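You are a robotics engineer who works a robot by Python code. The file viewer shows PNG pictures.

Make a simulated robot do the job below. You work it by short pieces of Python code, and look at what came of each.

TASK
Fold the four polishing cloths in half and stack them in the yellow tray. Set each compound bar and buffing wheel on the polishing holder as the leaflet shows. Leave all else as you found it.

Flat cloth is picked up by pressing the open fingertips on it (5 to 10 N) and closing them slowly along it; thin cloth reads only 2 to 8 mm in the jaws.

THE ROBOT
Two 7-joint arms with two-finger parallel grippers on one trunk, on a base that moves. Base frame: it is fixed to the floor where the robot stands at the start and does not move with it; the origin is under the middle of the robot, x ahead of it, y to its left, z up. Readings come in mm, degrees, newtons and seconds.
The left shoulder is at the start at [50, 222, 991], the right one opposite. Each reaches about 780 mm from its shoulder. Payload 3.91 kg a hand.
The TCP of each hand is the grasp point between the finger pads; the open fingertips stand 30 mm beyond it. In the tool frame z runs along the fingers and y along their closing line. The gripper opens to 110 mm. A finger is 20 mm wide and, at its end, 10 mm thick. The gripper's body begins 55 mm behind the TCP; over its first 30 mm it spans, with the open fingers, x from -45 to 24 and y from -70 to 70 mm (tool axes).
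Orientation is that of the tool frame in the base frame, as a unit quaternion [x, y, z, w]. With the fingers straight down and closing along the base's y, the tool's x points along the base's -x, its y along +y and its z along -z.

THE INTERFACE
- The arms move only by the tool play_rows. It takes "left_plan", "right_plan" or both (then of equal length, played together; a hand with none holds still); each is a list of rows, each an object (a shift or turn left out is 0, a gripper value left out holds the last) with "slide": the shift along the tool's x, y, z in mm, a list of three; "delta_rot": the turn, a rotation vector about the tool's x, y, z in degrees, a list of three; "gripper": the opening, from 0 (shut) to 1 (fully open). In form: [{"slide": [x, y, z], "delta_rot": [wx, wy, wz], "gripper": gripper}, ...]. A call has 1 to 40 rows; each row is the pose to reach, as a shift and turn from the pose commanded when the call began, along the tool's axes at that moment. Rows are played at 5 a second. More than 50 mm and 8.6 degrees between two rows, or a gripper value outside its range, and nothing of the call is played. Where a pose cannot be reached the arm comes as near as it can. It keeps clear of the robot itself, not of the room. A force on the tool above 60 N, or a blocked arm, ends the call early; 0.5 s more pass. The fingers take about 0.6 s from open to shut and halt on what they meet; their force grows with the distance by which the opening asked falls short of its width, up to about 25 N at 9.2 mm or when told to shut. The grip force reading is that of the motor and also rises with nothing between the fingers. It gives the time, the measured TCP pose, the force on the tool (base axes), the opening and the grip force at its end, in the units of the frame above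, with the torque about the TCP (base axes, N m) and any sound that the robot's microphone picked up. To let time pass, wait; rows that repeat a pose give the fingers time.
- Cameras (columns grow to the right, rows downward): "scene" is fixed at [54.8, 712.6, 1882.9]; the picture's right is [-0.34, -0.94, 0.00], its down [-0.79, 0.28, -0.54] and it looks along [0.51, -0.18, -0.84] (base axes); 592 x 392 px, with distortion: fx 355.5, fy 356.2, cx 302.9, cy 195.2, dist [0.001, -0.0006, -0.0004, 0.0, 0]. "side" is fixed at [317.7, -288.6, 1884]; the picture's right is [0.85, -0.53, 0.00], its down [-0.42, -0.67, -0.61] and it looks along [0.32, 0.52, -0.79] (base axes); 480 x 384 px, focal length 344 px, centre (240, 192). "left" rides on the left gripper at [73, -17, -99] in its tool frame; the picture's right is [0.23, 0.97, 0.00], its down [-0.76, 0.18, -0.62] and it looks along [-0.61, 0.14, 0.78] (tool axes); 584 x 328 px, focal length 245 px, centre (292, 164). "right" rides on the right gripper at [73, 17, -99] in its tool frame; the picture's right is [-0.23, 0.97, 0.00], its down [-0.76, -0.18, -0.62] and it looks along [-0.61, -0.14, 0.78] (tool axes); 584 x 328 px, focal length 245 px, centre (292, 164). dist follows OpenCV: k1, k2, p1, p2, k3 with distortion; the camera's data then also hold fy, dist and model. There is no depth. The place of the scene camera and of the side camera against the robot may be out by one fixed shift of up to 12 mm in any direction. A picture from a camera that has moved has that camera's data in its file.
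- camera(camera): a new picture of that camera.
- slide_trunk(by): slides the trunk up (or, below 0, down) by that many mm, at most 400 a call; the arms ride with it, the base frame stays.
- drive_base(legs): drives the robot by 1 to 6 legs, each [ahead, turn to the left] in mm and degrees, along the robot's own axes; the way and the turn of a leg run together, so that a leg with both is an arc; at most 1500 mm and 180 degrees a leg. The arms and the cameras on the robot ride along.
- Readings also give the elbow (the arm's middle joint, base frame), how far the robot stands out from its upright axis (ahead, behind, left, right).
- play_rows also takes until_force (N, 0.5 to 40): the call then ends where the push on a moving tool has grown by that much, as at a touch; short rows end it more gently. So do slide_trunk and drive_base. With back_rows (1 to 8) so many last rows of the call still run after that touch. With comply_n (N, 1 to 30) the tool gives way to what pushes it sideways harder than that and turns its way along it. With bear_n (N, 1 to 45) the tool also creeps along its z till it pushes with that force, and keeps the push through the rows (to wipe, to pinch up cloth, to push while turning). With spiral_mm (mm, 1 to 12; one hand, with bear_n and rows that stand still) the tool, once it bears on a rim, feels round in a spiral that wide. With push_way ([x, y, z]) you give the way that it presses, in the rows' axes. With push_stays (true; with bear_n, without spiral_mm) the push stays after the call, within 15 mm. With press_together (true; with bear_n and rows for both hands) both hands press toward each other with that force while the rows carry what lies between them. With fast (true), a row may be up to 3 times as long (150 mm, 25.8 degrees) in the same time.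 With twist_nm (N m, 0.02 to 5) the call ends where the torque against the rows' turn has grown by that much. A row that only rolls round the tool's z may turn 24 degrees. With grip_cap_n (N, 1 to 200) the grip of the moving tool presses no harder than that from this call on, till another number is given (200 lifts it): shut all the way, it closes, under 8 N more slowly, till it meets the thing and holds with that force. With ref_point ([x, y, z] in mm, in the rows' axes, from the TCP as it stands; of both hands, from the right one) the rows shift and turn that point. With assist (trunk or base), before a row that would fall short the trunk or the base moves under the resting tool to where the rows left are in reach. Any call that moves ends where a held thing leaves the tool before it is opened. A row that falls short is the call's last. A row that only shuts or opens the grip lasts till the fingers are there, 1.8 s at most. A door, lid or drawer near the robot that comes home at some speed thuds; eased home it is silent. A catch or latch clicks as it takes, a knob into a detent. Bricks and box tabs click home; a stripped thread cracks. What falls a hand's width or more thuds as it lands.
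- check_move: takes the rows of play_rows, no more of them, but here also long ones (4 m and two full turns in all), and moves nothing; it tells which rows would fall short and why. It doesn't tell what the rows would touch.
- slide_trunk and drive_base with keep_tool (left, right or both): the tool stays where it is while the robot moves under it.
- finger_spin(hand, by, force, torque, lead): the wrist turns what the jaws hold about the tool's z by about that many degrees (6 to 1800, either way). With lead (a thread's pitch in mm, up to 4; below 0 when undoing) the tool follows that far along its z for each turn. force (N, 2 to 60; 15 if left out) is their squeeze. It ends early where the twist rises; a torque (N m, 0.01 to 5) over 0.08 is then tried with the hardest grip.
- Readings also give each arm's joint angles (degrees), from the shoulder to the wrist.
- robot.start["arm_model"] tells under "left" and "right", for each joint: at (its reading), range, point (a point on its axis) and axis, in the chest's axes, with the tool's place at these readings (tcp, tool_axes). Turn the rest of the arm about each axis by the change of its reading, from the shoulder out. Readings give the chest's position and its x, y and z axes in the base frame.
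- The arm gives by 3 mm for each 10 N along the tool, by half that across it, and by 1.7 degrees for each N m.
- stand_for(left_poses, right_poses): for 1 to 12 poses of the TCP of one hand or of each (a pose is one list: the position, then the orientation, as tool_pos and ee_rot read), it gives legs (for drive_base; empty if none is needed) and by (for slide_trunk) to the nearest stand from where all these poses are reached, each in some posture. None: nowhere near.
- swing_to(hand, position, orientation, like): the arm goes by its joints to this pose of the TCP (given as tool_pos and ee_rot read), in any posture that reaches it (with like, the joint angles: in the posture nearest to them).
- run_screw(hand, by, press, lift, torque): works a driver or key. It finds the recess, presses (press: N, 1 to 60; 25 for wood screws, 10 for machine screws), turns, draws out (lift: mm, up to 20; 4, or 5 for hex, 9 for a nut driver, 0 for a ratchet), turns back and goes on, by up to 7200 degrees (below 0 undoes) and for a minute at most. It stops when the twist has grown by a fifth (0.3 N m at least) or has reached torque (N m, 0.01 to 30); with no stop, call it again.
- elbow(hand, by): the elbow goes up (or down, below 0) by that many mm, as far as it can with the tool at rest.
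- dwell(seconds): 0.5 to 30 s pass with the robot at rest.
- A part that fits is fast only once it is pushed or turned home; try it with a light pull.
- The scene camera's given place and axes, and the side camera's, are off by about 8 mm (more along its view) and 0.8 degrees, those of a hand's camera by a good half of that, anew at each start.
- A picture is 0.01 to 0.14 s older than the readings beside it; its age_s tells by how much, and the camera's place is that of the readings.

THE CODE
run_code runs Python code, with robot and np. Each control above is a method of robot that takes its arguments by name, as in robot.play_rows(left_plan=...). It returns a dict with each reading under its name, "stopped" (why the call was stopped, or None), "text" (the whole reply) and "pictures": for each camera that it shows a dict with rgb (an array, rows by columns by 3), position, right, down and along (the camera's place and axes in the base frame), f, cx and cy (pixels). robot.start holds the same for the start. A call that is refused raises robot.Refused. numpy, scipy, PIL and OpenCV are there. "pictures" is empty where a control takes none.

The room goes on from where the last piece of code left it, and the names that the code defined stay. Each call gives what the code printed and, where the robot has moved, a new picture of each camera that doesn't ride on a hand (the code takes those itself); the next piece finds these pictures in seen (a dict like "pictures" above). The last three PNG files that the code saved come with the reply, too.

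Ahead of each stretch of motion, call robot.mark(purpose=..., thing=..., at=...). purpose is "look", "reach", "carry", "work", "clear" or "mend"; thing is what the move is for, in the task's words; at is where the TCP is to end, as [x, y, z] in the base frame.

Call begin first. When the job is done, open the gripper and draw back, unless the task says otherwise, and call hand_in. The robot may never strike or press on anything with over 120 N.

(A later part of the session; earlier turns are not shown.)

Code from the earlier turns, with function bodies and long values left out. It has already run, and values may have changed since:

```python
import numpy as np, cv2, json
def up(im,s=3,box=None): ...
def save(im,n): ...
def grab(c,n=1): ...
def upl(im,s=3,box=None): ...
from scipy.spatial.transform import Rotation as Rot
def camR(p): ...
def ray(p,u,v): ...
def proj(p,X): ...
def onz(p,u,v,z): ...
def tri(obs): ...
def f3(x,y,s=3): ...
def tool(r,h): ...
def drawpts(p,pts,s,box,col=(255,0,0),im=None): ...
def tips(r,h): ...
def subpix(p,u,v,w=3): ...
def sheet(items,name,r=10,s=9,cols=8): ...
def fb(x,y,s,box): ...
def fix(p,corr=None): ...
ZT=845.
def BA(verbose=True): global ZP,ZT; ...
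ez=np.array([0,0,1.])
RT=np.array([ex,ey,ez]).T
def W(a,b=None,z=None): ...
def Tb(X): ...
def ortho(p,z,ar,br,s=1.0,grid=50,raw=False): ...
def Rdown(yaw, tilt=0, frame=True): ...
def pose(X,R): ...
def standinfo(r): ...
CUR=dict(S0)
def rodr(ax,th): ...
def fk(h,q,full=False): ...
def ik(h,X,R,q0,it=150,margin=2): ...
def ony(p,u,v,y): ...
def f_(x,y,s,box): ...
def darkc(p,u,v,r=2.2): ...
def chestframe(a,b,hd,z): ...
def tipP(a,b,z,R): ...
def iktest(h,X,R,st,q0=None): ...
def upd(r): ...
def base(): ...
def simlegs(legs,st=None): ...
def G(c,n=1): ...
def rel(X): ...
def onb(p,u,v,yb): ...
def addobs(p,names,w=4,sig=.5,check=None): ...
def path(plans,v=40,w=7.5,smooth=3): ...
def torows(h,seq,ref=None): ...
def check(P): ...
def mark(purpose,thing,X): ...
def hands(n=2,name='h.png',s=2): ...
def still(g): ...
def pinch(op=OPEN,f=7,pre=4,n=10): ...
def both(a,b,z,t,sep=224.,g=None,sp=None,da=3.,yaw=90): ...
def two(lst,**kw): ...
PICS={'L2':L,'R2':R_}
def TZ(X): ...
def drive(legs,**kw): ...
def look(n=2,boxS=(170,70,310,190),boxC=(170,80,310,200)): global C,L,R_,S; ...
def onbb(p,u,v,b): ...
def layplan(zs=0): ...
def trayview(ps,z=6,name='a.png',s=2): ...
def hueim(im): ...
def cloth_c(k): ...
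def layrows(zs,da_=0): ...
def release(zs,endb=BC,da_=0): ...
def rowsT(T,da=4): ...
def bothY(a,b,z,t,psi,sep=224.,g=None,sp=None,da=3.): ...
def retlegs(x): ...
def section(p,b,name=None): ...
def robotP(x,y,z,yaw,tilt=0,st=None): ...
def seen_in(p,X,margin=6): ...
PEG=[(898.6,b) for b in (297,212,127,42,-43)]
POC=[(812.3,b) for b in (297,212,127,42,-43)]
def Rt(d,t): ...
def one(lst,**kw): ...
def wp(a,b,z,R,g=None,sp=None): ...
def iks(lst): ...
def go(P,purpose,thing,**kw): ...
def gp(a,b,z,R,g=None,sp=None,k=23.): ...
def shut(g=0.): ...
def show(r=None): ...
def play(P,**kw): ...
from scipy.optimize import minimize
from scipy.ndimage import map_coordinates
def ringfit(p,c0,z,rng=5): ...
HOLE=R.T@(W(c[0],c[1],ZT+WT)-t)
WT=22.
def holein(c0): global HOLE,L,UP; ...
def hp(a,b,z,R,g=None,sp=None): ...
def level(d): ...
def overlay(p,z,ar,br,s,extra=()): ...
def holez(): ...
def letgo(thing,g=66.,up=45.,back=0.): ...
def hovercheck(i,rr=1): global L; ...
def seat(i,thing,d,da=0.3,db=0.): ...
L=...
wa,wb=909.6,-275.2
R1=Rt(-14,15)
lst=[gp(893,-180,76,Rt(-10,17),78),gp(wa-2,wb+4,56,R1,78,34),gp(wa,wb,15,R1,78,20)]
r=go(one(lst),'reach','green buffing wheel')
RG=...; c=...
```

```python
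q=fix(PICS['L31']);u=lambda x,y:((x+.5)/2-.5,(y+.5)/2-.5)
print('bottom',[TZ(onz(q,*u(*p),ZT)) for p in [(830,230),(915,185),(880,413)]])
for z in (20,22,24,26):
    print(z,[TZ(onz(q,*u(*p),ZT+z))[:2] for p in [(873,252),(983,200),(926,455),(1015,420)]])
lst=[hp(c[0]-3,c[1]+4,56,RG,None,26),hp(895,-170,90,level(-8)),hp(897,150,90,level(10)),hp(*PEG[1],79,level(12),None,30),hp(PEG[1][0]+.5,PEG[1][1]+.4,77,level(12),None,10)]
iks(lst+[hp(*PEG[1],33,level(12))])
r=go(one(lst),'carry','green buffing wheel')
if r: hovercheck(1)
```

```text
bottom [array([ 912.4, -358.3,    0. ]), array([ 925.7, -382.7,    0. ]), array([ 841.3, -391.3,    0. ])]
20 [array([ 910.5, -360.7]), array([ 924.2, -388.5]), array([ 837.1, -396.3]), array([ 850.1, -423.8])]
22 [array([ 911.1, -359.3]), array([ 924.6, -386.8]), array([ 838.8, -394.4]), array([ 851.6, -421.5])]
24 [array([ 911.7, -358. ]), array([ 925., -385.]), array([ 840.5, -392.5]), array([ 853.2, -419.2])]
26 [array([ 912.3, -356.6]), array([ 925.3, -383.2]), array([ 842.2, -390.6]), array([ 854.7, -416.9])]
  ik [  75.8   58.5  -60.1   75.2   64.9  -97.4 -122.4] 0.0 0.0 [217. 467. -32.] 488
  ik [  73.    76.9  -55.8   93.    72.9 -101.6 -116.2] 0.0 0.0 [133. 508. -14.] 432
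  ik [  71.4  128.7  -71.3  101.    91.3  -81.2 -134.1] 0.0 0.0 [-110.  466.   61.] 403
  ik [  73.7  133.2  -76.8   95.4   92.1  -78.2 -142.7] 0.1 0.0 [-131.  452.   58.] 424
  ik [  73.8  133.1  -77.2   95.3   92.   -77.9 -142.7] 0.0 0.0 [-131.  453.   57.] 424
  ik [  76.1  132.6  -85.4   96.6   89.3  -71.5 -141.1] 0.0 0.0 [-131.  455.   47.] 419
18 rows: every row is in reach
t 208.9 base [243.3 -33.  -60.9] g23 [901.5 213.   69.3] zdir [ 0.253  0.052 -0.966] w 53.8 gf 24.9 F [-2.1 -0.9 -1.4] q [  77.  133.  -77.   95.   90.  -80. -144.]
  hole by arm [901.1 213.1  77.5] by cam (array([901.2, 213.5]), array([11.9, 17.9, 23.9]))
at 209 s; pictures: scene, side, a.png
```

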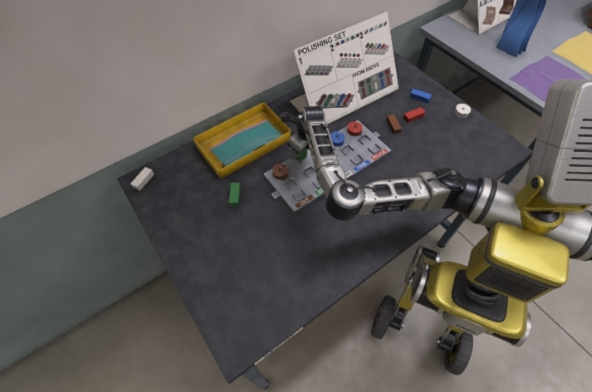

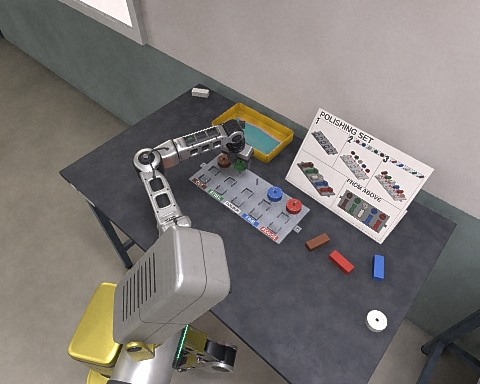

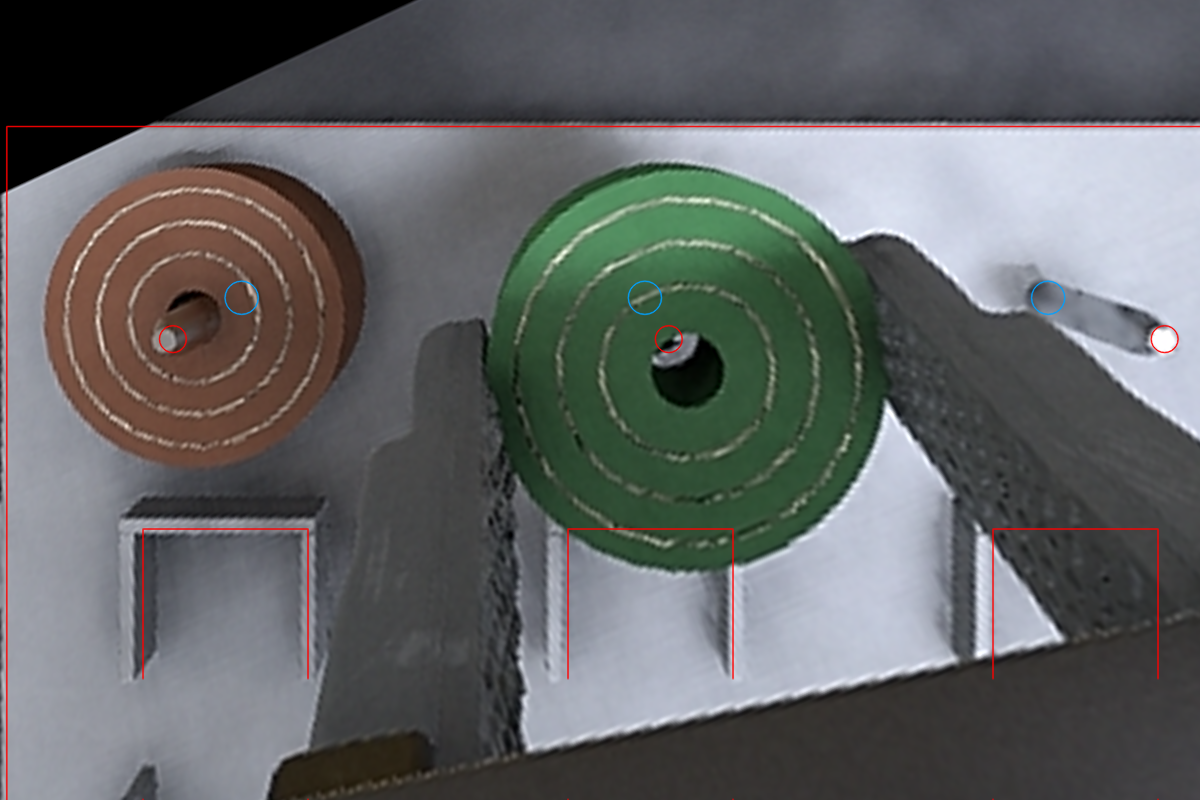

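```python
r=seat(1,'green buffing wheel',12,da=0.8,db=0.4)
if holez()[2]<36.5:
    letgo('green buffing wheel',up=52)
    L=G('left',2);save(upl(L['rgb'],2),'c.png')
```

```text
STOPPED: stopped in row 11 (left hand): the force on the tool changed by as much as was asked; the commanded pose now lies on the row's line, as far along as the tool go
t 212.0 base [243.3 -33.  -60.9] g23 [899.5 212.3  25.4] zdir [ 0.252  0.052 -0.966] w 53.8 gf 24.8 F [-0.2 -0.9 -2.2] q [  79.  133.  -85.   97.   88.  -74. -142.]
  hole [899.1 212.4  33.6]
t 213.4 base [243.3 -33.  -60.9] g23 [899.3 212.2  77.3] zdir [ 0.255  0.052 -0.966] w 70.6 gf 0.0 F [-0.1  0.6 -0.2] q [  76.  133.  -76.   95.   91.  -81. -144.]
at 213 s; pictures: scene, side, c.png
```

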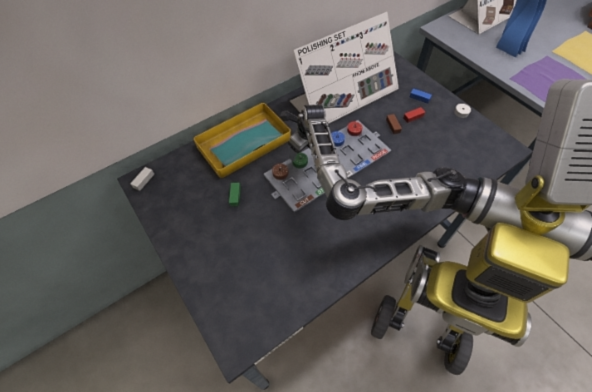

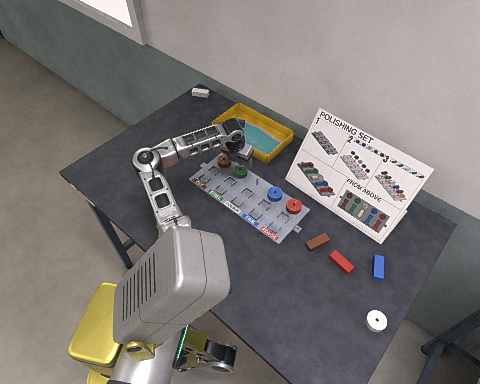

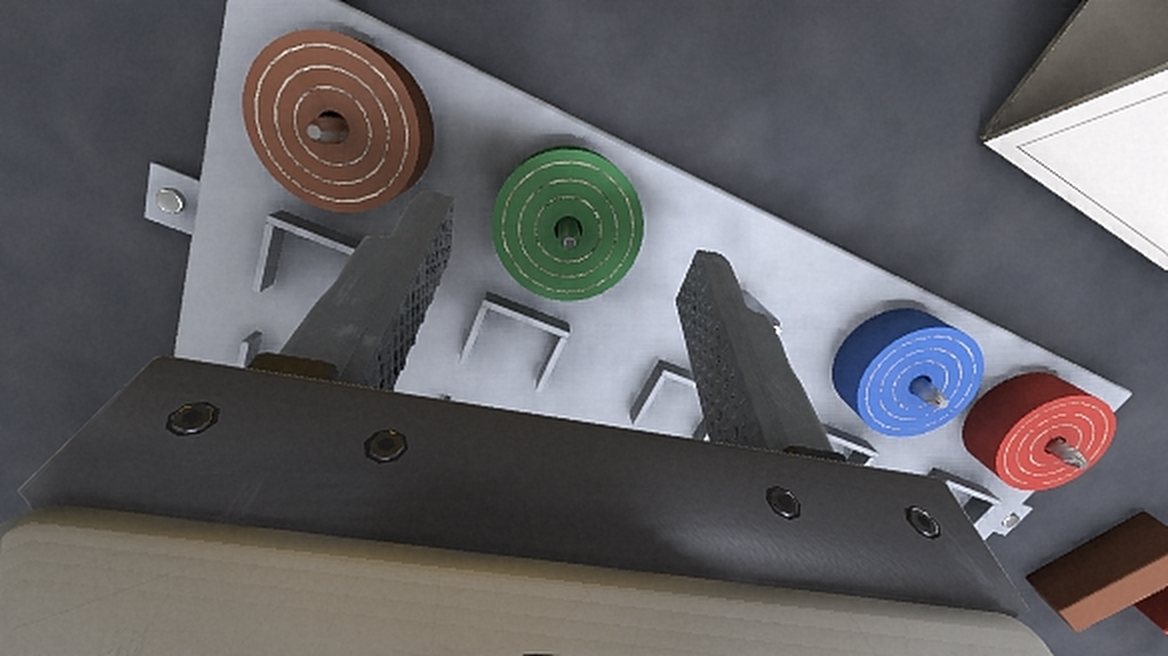

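```python
PICS['L32']=L
S=G('side',4)
im=ortho(S,ZT+WT,(687,767),(-502,-422),8,grid=0);m=im.astype(float).mean(2)>215
ys,xs=np.nonzero(m);print('white by side',767-ys.mean()/8,-422-xs.mean()/8,np.sqrt(m.sum()/np.pi)/8)
wa,wb=727.3,-462.4
R1=Rt(-32,16)
lst=[gp(850,-90,76,Rt(-12,16),80),gp(750,-400,70,Rt(-30,16),82),gp(wa+1,wb+4,52,R1,82,34),gp(wa,wb,15,R1,82,20)]
iks(lst)
r=go(one(lst),'reach','white buffing wheel')
if r and not r['stopped']:
    L=G('left',3);PICS['L33']=L;save(upl(L['rgb'],2),'c.png');print(ringfit(L,(wa,wb),WT,6))
```

```text
white by side 726.5538689343402 -461.5786156907524 27.2915776915545
  ik [  67.6   98.6  -56.8  113.4   83.   -91.9 -116.1] 0.0 0.0 [ 28. 519.  21.] 355
  ik [  79.4   37.6  -61.    81.1   62.  -104.5 -114.7] 0.0 0.0 [294. 390. -36.] 471
  ik [  80.9   26.5  -63.8   67.5   58.7  -99.8 -117.8] 0.0 0.0 [322. 339. -34.] 509
  ik [  77.5   26.1  -65.    66.9   57.1  -95.8 -117.3] 0.0 0.0 [320. 337. -51.] 511
23 rows: every row is in reach
t 218.2 base [243.3 -33.  -60.9] g23 [ 730.3 -463.3   12.1] zdir [ 0.233 -0.147 -0.961] w 82.8 gf 0.2 F [-0.4 -0.5 -0.4] q [  78.   27.  -67.   67.   59.  -94. -116.]
(array([ 726.1, -462. ]), array([11.9, 17.8, 23.7]))
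at 218 s; pictures: scene, side, c.png
```

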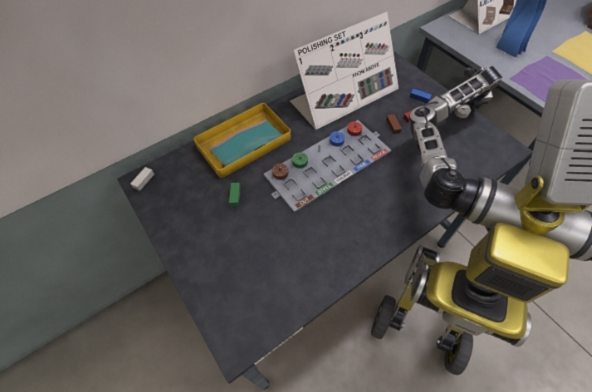

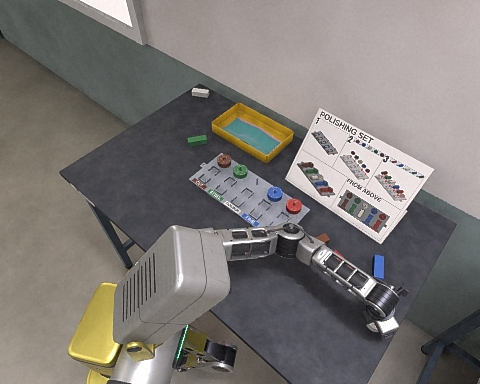

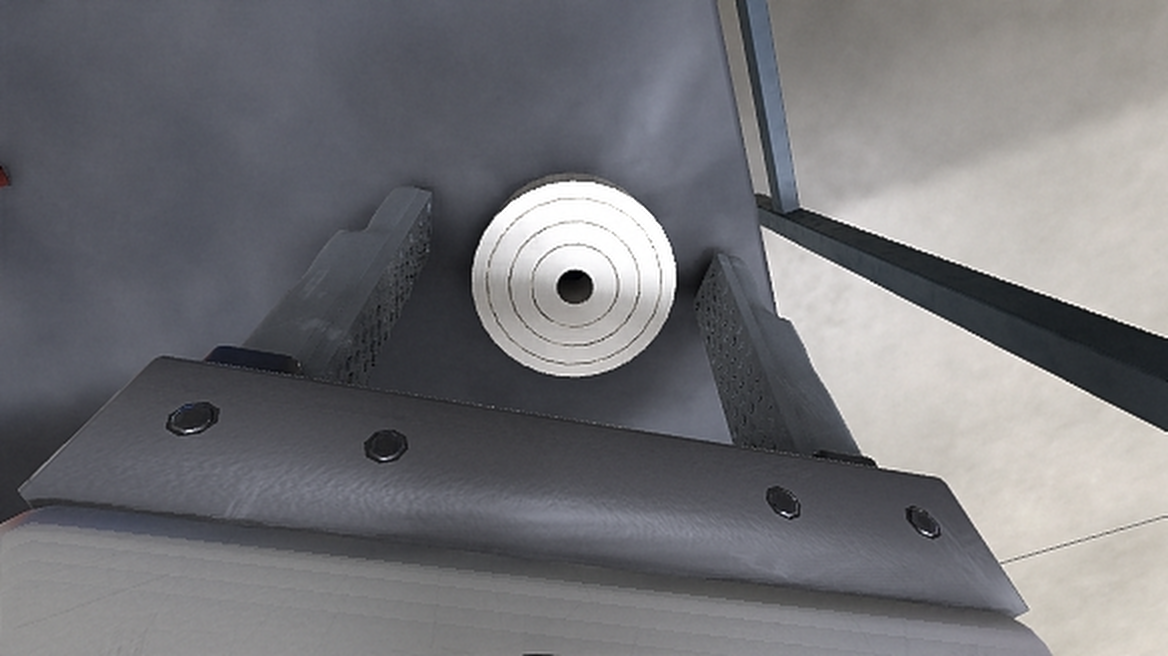

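```python
shut();c=holein((726.1,-462));RG=tool(CUR,'left')[1]
lst=[hp(c[0]+3,c[1]+5,56,RG,None,26),hp(765,-370,90,level(-27)),hp(860,-60,94,level(-8)),hp(895,90,92,level(0)),hp(*PEG[2],81,level(2),None,30),hp(PEG[2][0],PEG[2][1],78,level(2),None,10)]
iks(lst+[hp(*PEG[2],33,level(2))])
r=go(one(lst),'carry','white buffing wheel')
if r: hovercheck(2)
```

```text
grip 53.5 25.2 F [-0.3 -1.4 -0.8]
  wheel at [ 725.9 -461.2] rings [12.  18.  23.9] hole in tool [-1.7  0.2 12.4]
  ik [  81.7   26.9  -66.1   66.3   60.4  -98.1 -118. ] 0.0 0.0 [322. 341. -31.] 512
  ik [  80.8   42.9  -61.7   84.    65.  -105.4 -113.2] 0.0 0.0 [279. 412. -27.] 462
  ik [  67.1  102.8  -56.2  111.2   84.8  -91.7 -117.8] 0.1 0.0 [  9. 516.  30.] 364
  ik [  69.2  123.3  -67.3  104.    91.2  -80.9 -135.3] 0.0 0.0 [-86. 481.  60.] 392
  ik [  70.5  126.9  -71.9  101.8   91.6  -77.9 -139.2] 0.0 0.0 [-102.  472.   61.] 400
  ik [  70.5  126.9  -72.5  101.9   91.4  -77.4 -139.1] 0.0 0.0 [-102.  472.   60.] 400
  ik [  71.5  126.2  -80.9  103.1   88.6  -70.  -137.3] 0.0 0.0 [-100.  474.   54.] 396
21 rows: every row is in reach
t 223.9 base [243.3 -33.  -60.9] g23 [902.9 128.1  68.8] zdir [ 0.271  0.012 -0.962] w 53.5 gf 25.0 F [ 1.6 -1.3 -0.3] q [  74.  127.  -74.  102.   90.  -80. -139.]
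  hole by arm [898.4 127.8  78.5] by cam (array([898.4, 128.2]), array([12. , 18. , 23.9]))
at 224 s; pictures: scene, side, a.png
```

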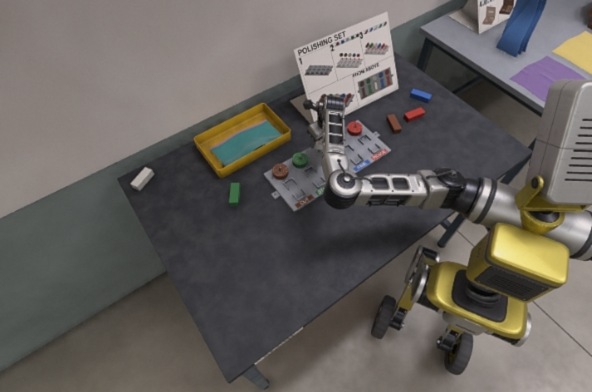

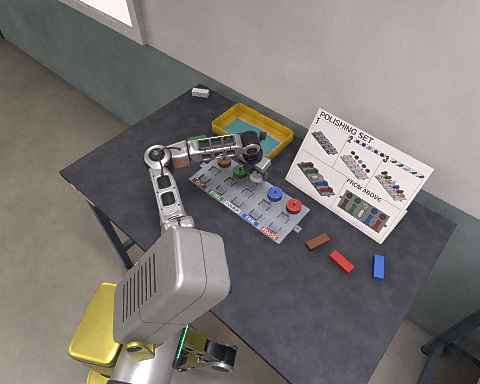

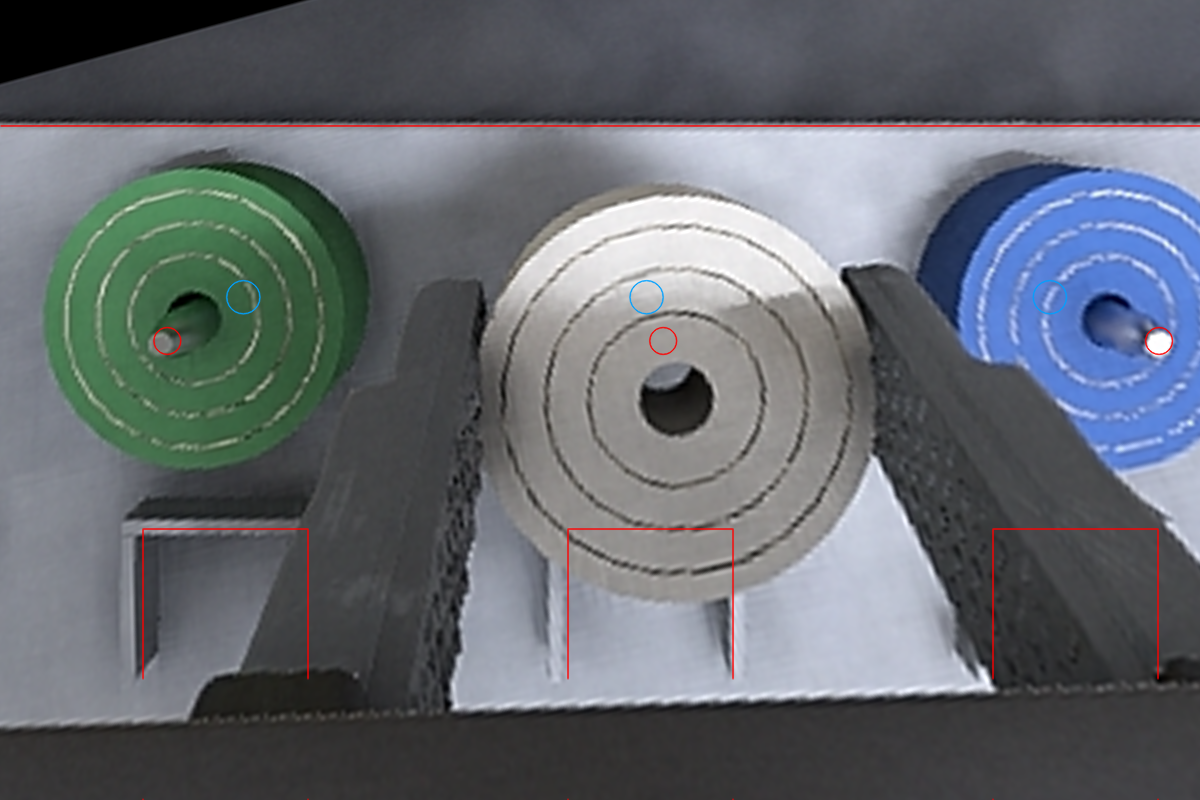

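```python
r=seat(2,'white buffing wheel',2,da=0.2,db=0.3)
if holez()[2]<36.5:
    letgo('white buffing wheel',up=52)
    L=G('left',3);PICS['L34']=L;save(upl(L['rgb'],2),'c.png')
    S=G('side',6);save(ortho(S,ZT+25,(760,960),(-460,-130),4,grid=10),'b.png')
```

```text
STOPPED: stopped in row 11 (left hand): the force on the tool changed by as much as was asked; the commanded pose now lies on the row's line, as far along as the tool go
t 227.0 base [243.3 -33.  -60.9] g23 [903.  127.7  23.6] zdir [ 0.275  0.008 -0.962] w 53.5 gf 25.3 F [ 2.1 -0.1  0.8] q [  75.  127.  -82.  104.   87.  -71. -137.]
  hole [898.4 127.4  33.3]
t 228.8 base [243.3 -33.  -60.9] g23 [902.9 127.4  75.1] zdir [ 0.269  0.013 -0.963] w 70.6 gf 0.0 F [-0.5 -2.4 -1.1] q [  73.  127.  -72.  102.   91.  -80. -139.]
at 229 s; pictures: scene, side, c.png, b.png
```

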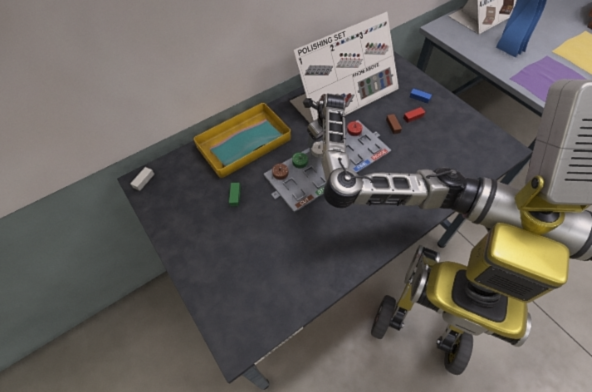

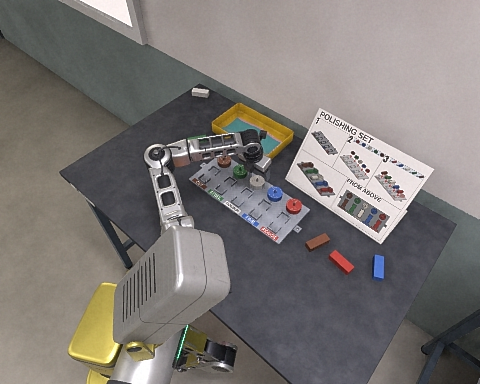

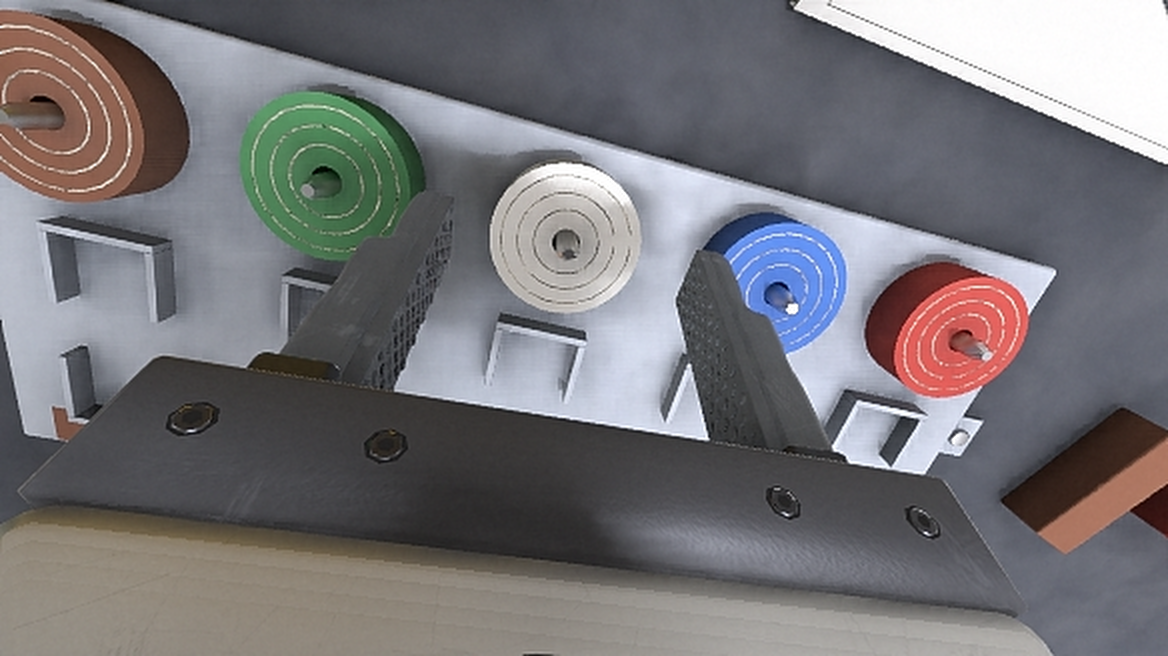

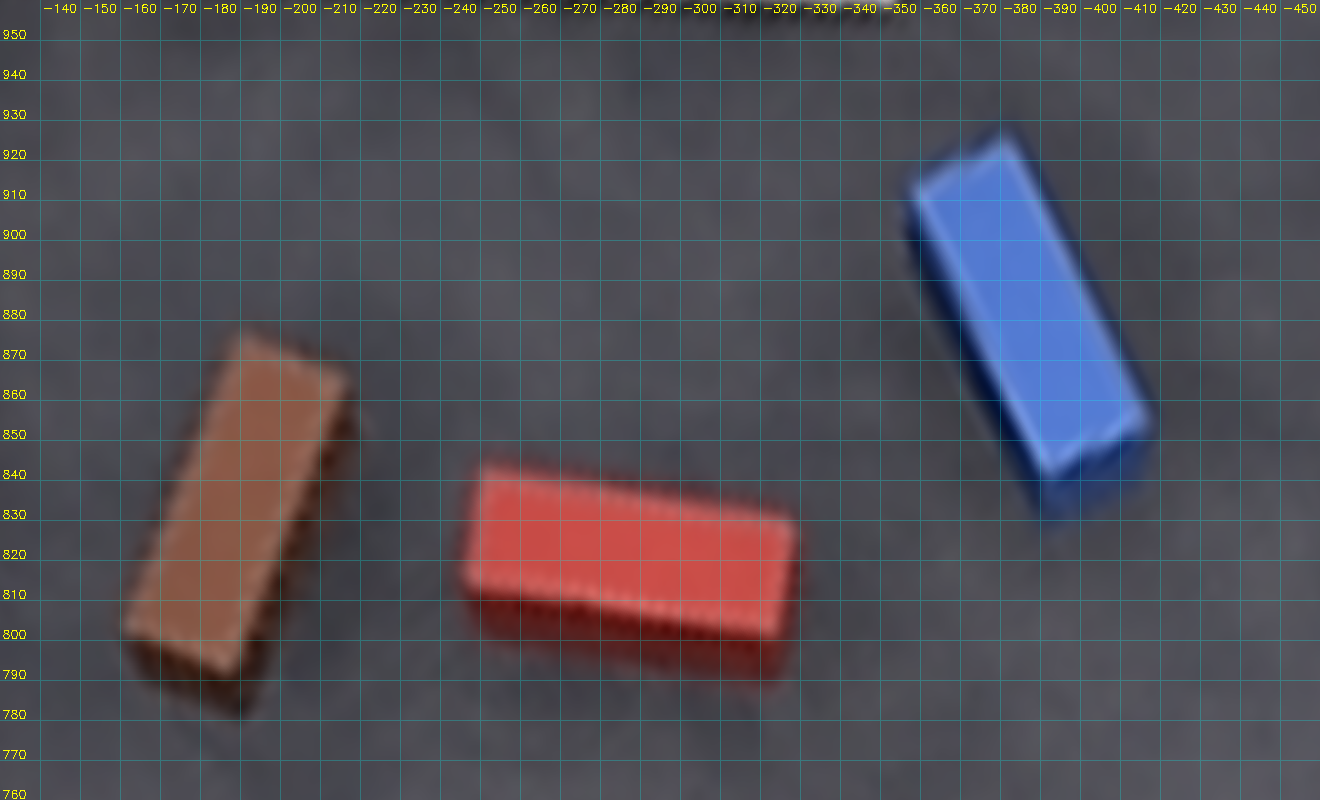

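```python
BH=25.
def rect(c,yaw,l=40.,w=15.):
    e=np.array([np.cos(np.radians(yaw)),np.sin(np.radians(yaw))]);n=np.array([-e[1],e[0]]);c=np.array(c[:2],float)
    return [c+e*l+n*w,c+e*l-n*w,c-e*l-n*w,c-e*l+n*w,c+e*l+n*w]
def barfit(p,c0,yaw0,z,rng=3,near=True):
    q=fix(p);g=p['rgb'].astype(float)
    segs=[(np.c_[np.full(25,40.),np.linspace(-12,12,25)],np.array([1.,0]))]
    for sg in(1,-1):
        segs.append((np.c_[np.linspace(15,37,23),np.full(23,15.*sg)],np.array([0.,sg])))
        if near: segs.append((np.c_[np.linspace(-30,-14,17),np.full(17,15.*sg)],np.array([0.,sg])))
    def samp(P2,x):
        t=np.radians(x[2]);M=np.array([[np.cos(t),-np.sin(t)],[np.sin(t),np.cos(t)]]);X=P2@M.T+x[:2]
        uv=proj(q,np.c_[X,np.full(len(X),ZT+z)]@RT.T);return np.stack([map_coordinates(g[...,k],[uv[:,1],uv[:,0]],order=1,mode='nearest') for k in range(3)],-1)
    def f(x): return -sum(np.linalg.norm((samp(P2-.5*n,x)-samp(P2+.5*n,x)).mean(0))**.7 for P2,n in segs)
    x0=np.array([c0[0],c0[1],yaw0],float)
    best=min(((f(x0+[i,j,k]),i,j,k) for i in np.arange(-rng,rng+.1,.75) for j in np.arange(-rng,rng+.1,.75) for k in(-1.2,0,1.2)))
    x1=x0+best[1:]
    return minimize(f,x1,method='Nelder-Mead',options=dict(initial_simplex=x1+np.vstack([np.zeros(3),np.eye(3)*.4]),xatol=.02,fatol=1e-3)).x
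def barview(p,x,z,name='a.png',s=7):
    save(overlay(p,z,(x[0]-65,x[0]+65),(x[1]-80,x[1]+80),s,[(rect(x,x[2]),z)]),name)
BAR={'blue':(883.1,-387.7,25.7),'red':(822.5,-287.3,80.6),'brown':(834.2,-188.5,-21.3)}
ba,bb,by=BAR['blue'];R1=Rt(by,22)
iks([gp(ba,bb,50,R1),gp(ba,bb,20,R1),gp(*POC[3],60,Rt(0,22)),gp(*POC[3],31,Rt(0,22))])
lst=[gp(885,-120,76,Rt(10,19),62),gp(ba,bb+40,62,R1,58),gp(ba,bb,50,R1,58,28)]
check(one(lst+[gp(ba,bb,20,R1,58)]))
r=go(one(lst),'reach','blue compound bar')
if r:
    L=G('left',3);x=barfit(L,(ba,bb),by,BH);print(x);barview(L,x,BH)
```

```text
ik [  86.6   22.9  -64.2   32.3   45.  -100.5  -90.8] 0.0 0.0 [331. 322.  -8.] 574
  ik [ 83.3  23.3 -64.2  33.2  45.  -98.  -89.4] 0.0 0.0 [330. 324. -24.] 573
  ik [  63.9  131.9  -67.7  132.    83.6  -71.2 -111.6] 0.0 0.0 [-113.  456.   88.] 275
  ik [  63.3  130.6  -73.7  132.7   78.2  -66.8 -108.7] 0.0 0.0 [-108.  461.   86.] 271
18 rows: every row is in reach
17 rows: every row is in reach
t 232.7 base [243.3 -33.  -60.9] g23 [ 883.4 -387.4   52.5] zdir [ 0.338  0.158 -0.928] w 58.7 gf 0.1 F [-0.8  0.2 -0.4] q [  86.   24.  -64.   35.   46. -101.  -90.]
[ 883.8 -386.8   25.5]
at 233 s; pictures: scene, side, a.png
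```

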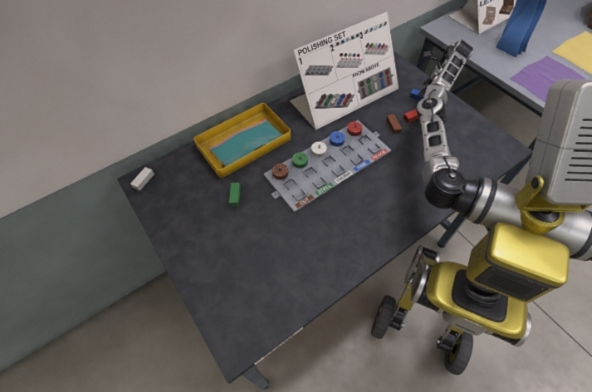

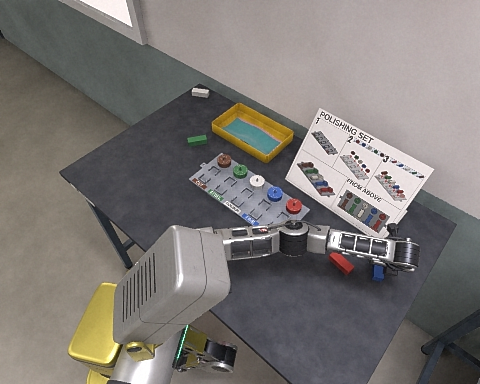

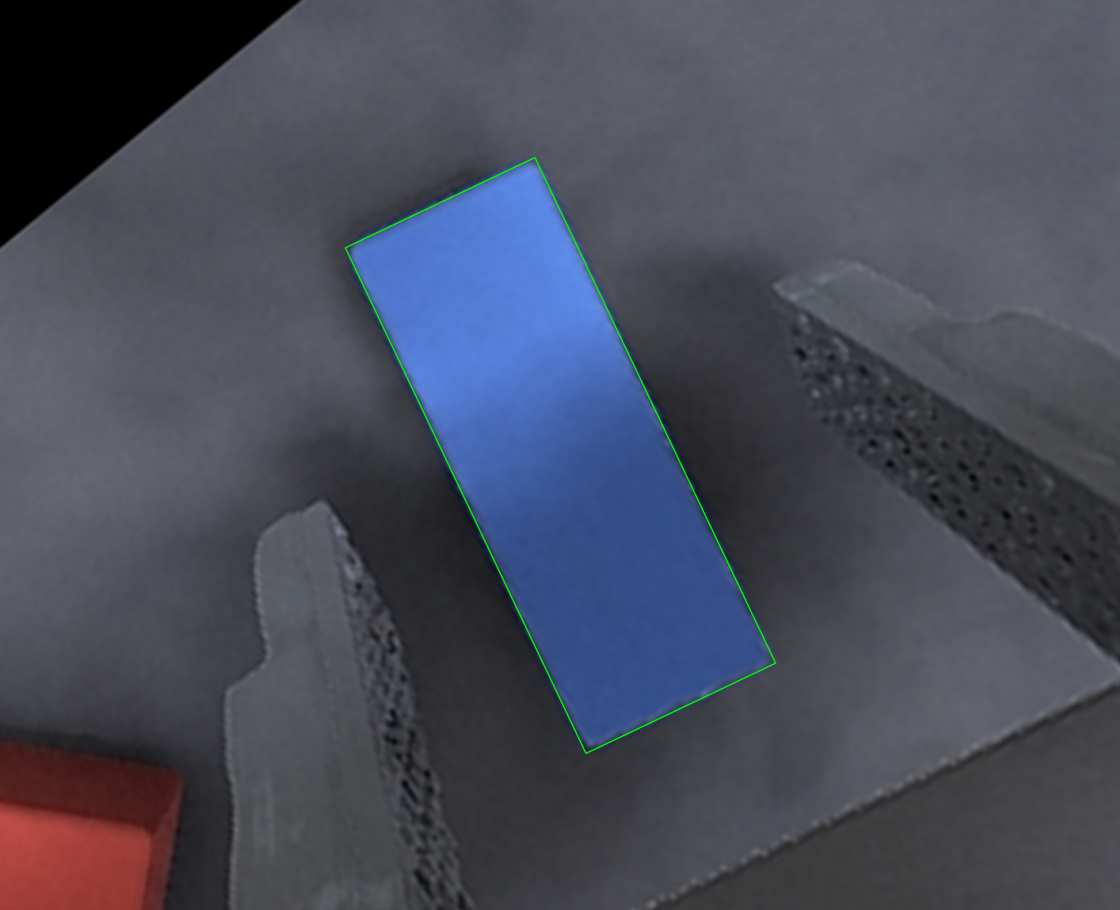

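```python
def barin(x0,near=True):
    global HOLE,BYAW,RG,L
    L=G('left',3);x=barfit(L,x0[:2],x0[2],BH,near=near);t,RG=tool(CUR,'left');HOLE=RG.T@(W(x[0],x[1],ZT+BH)-t);BYAW=x[2]
    y=Tb(RG[:,1]);print('  bar',np.round(x,1),'in tool',np.round(HOLE,1),'hand yaw',round(np.degrees(np.arctan2(y[1],y[0]))-90,1),'roll',round(np.degrees(np.arcsin(y[2])),2),'tip z',TZ(t+30*RG[:,2])[2]);return x
def byaw(d): return Rot.from_euler('z',d-BYAW,degrees=True).as_matrix()@RG
def bardown(x,tilt,thing,ztip=12.,g=54.):
    R=Rt(x[2],tilt);e=np.array([np.cos(np.radians(x[2])),np.sin(np.radians(x[2]))])*5*np.tan(np.radians(tilt))
    r=go(one([gp(x[0]+e[0],x[1]+e[1],ztip,R,g,18,k=30)],smooth=2),'reach',thing)
    if r and not r['stopped']: shut();return barin(x)
x=bardown(x,22,'blue compound bar');barview(L,x,BH)
```

```text
4 rows: every row is in reach
t 233.9 base [243.3 -33.  -60.9] g23 [ 883.  -387.8   17.6] zdir [ 0.335  0.16  -0.929] w 55.4 gf 0.1 F [ 1.9  0.4 -0.7] q [ 83.  24. -64.  35.  45. -98. -89.]
  grip 29.4 24.7 F [ 1.9  0.1 -0.6]
  bar [ 883.6 -386.8   25.6] in tool [ 3.5 -0.7 16.2] hand yaw -154.7 roll 0.0 tip z 10.922272077489083
at 235 s; pictures: scene, side, a.png
```

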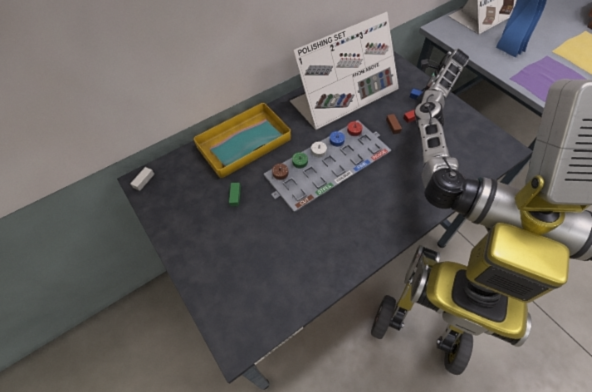

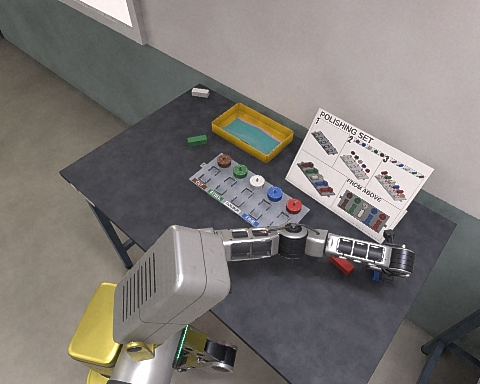

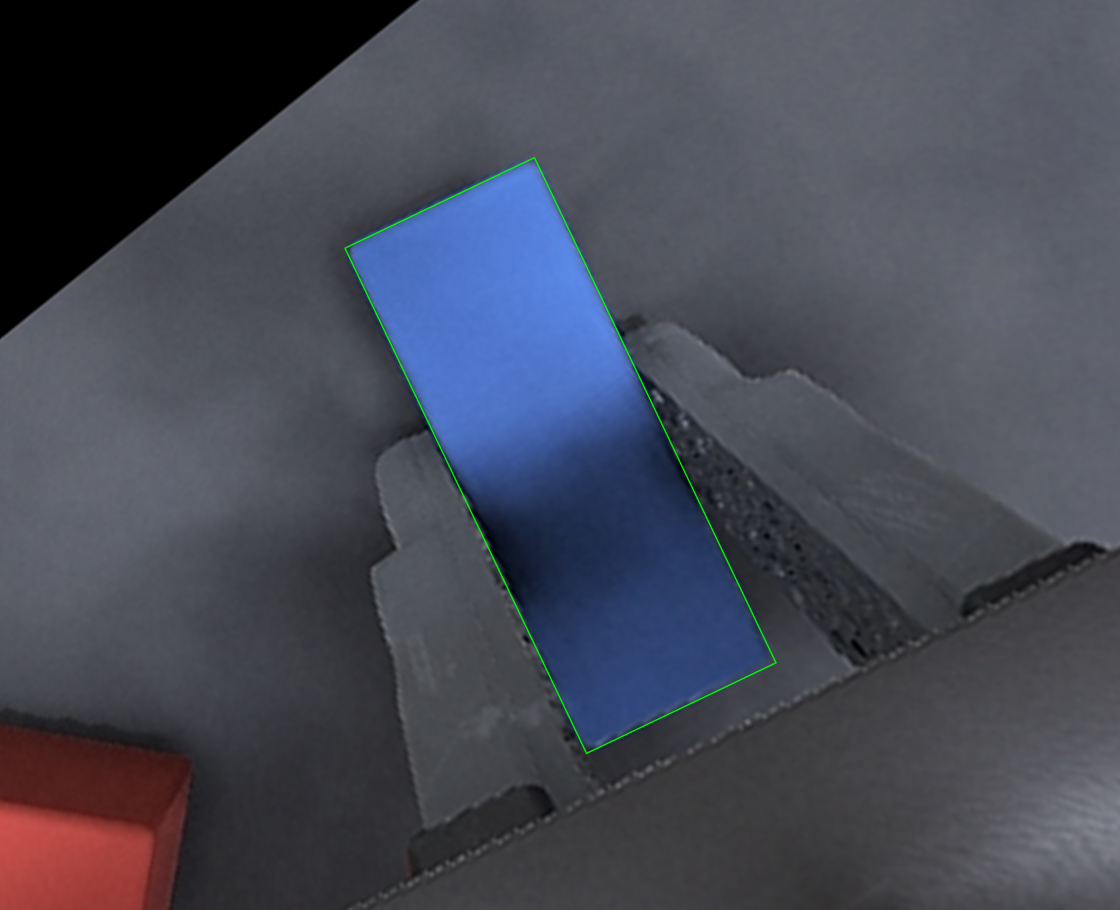

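```python
def barcheck(i):
    global L
    L=G('left',3);X=holez();t,R=tool(CUR,'left');ax=Tb(R@RG.T@RT@np.array([np.cos(np.radians(BYAW)),np.sin(np.radians(BYAW)),0]));yw=np.degrees(np.arctan2(ax[1],ax[0]))
    up=Tb(R@RG.T@ez)
    pa,pb=POC[i];save(overlay(L,21,(pa-70,pa+80),(pb-110,pb+110),6,[(rect(X,yw),X[2]),(rect(X,yw),21)]),'a.png')
    print('  bar by arm',X,'yaw',round(yw,2),'up',np.array2string(up,precision=3));return X,yw
lst=[hp(x[0]-2,x[1]+3,58,RG,None,26),hp(850,-260,76,byaw(18)),hp(813,10,74,byaw(1)),hp(*POC[3],56,byaw(0),None,26),hp(*POC[3],52,byaw(0),None,10)]
iks(lst+[hp(*POC[3],36,byaw(0))])
r=go(one(lst),'carry','blue compound bar')
if r: barcheck(3)
```

```text
ik [  85.9   24.5  -63.9   35.6   45.5 -101.5  -90.1] 0.0 0.0 [328. 329. -11.] 570
  ik [  77.2   56.   -61.5   88.4   59.5 -112.8  -79.9] 0.0 0.0 [228. 459. -31.] 448
  ik [  69.3  123.   -65.9  131.4   81.7  -81.1 -105.7] 0.0 0.0 [-84. 482.  60.] 277
  ik [  70.4  129.9  -72.9  132.4   80.1  -74.1 -111.6] 0.0 0.0 [-114.  463.   65.] 273
  ik [  70.3  129.8  -73.8  132.5   79.4  -73.5 -111.3] 0.0 0.0 [-114.  463.   65.] 273
  ik [  70.   129.3  -77.2  132.7   76.6  -70.9 -109.8] 0.0 0.0 [-111.  465.   64.] 271
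17 rows: every row is in reach
t 238.8 base [243.3 -33.  -60.9] g23 [810.2  40.9  46.5] zdir [ 0.373  0.    -0.928] w 29.4 gf 25.3 F [ 0.4 -0.2 -0.1] q [  80.  129.  -78.  133.   77.  -80. -112.]
  bar by arm [810.9  41.6  54.1] yaw 0.39 up [-0.003  0.     1.   ]
at 239 s; pictures: scene, side, a.png
```

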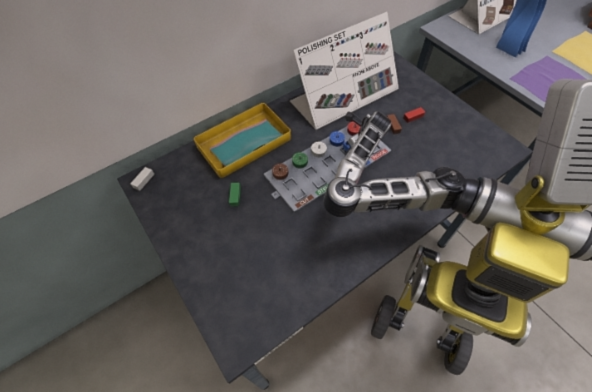

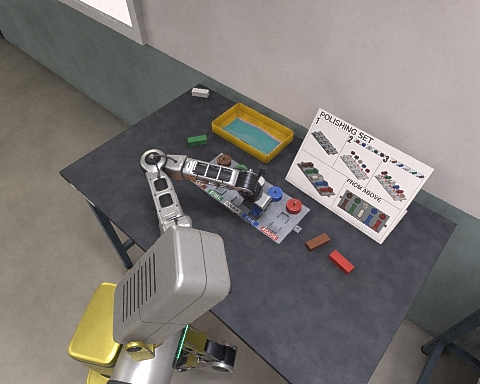

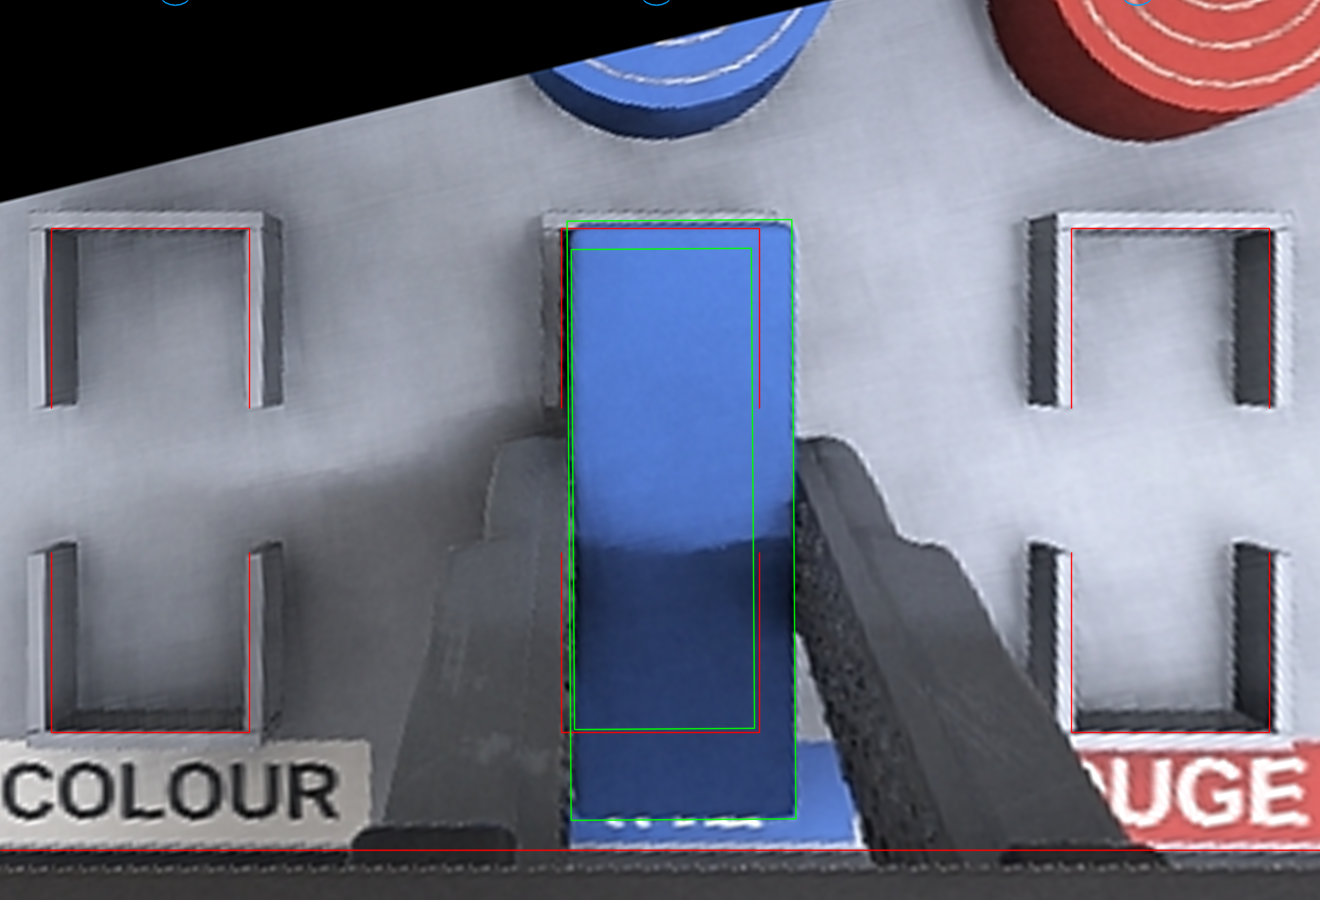

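```python
def seatbar(i,thing,da=0.,db=0.2,d=0.):
    pa,pb=POC[i];R=byaw(d);z0=holez()[2]
    zs=[max(z0-1.5,50),48,45,41.5,38,35.5,34]
    P={'left':[(*hp(pa+da,pb+db,z,R)[:2],0.) for z in zs]}
    mark('carry',thing,hp(pa,pb,36.5,R)[0]);r=play(P,until_force=6);print('  bar top',holez());return r
r=seatbar(3,'blue compound bar')
if holez()[2]<39:
    letgo('blue compound bar',g=44,up=42)
    L=G('left',3);x=barfit(L,POC[3],0,36.5);print(x);barview(L,x,36.5)
```

```text
STOPPED: stopped in row 7 (left hand): the force on the tool changed by as much as was asked; the commanded pose now lies on the row's line, as far along as the tool got
t 241.0 base [243.3 -33.  -60.9] g23 [811.8  42.2  28.8] zdir [ 0.371 -0.003 -0.929] w 29.4 gf 25.2 F [-0.6 -0.2  1.3] q [  79.  129.  -82.  133.   75.  -77. -112.]
  bar top [812.5  42.9  36.4]
t 242.8 base [243.3 -33.  -60.9] g23 [811.6  42.1  70.5] zdir [ 0.371 -0.005 -0.929] w 49.2 gf 0.1 F [ 0.4  0.3 -1.1] q [  79.  129.  -72.  132.   82.  -83. -115.]
[812.7  42.6  -0.3]
at 243 s; pictures: scene, side, a.png
```

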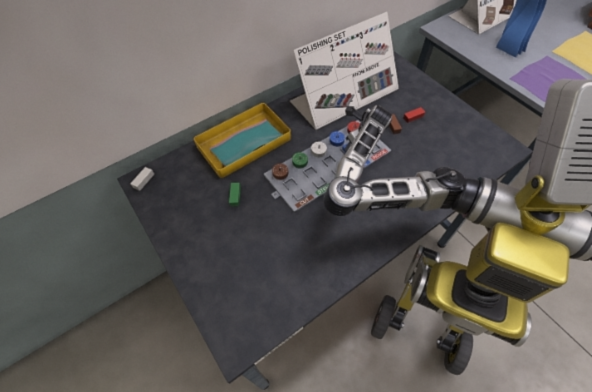

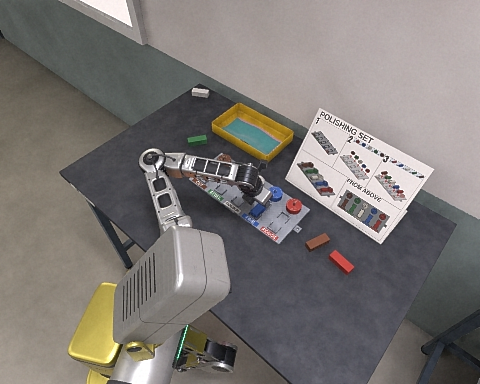

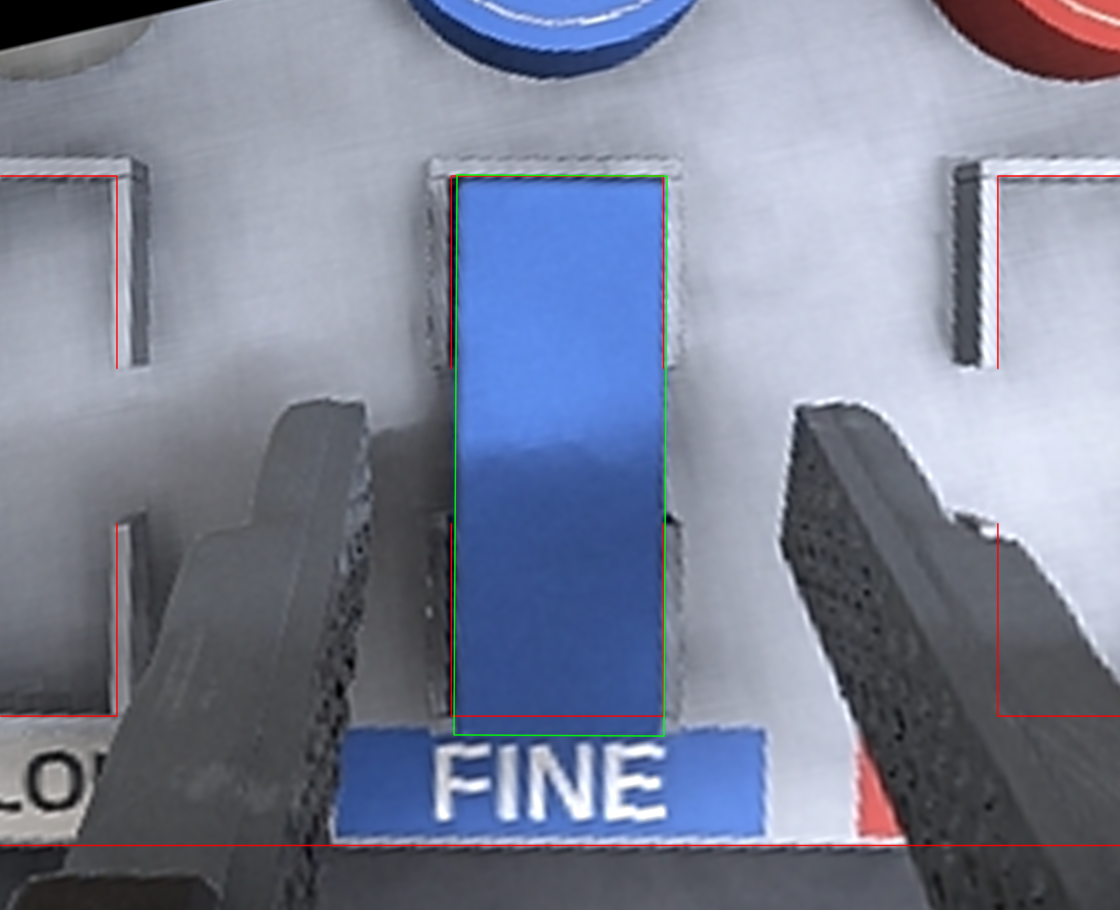

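```python
ba,bb,by=BAR['red'];R1=Rt(by,2)
lst=[gp(ba-1,bb+50,62,Rt(by-10,4),56),gp(ba,bb,48,R1,56,28)]
iks(lst+[gp(ba,bb,19,R1)])
r=go(one(lst),'reach','red compound bar')
if r:
    L=G('left',3);x=barfit(L,(ba,bb),by,BH,near=False);print(x);barview(L,x,BH,'b.png',5)
    if np.hypot(x[0]-ba,x[1]-bb)<3 and abs(x[2]-by)<2:
        x=bardown(x,2,'red compound bar',ztip=12.5);barview(L,x,BH)
```

```text
ik [  77.8   61.5  -61.    85.3   80.5 -111.2  -28. ] 0.0 0.0 [206. 476. -24.] 458
  ik [  78.4   53.1  -61.8   75.5   77.4 -108.2  -19.7] 0.0 0.0 [241. 450. -29.] 488
  ik [  75.1   53.6  -62.5   76.2   76.8 -104.5  -19.6] 0.0 0.0 [237. 451. -40.] 486
15 rows: every row is in reach
t 246.1 base [243.3 -33.  -60.9] g23 [ 822.1 -287.4   46.3] zdir [ 0.004  0.035 -0.999] w 55.4 gf 0.0 F [ 0.4  1.3 -0.7] q [  79.   54.  -64.   76.   79. -107.  -19.]
[ 821.5 -288.5   79.9]
4 rows: every row is in reach
t 247.2 base [243.3 -33.  -60.9] g23 [ 821.2 -288.2   19.6] zdir [ 0.006  0.036 -0.999] w 55.4 gf 0.1 F [-0.  -0.1 -0.1] q [  76.   54.  -64.   77.   78. -104.  -20.]
  grip 29.4 25.4 F [-0.3 -0.2 -0.4]
  bar [ 820.7 -287.6   80.1] in tool [ 0.7 -0.8 17.7] hand yaw -100.3 roll 0.12 tip z 12.706507631404634
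at 248 s; pictures: scene, side, b.png, a.png
```

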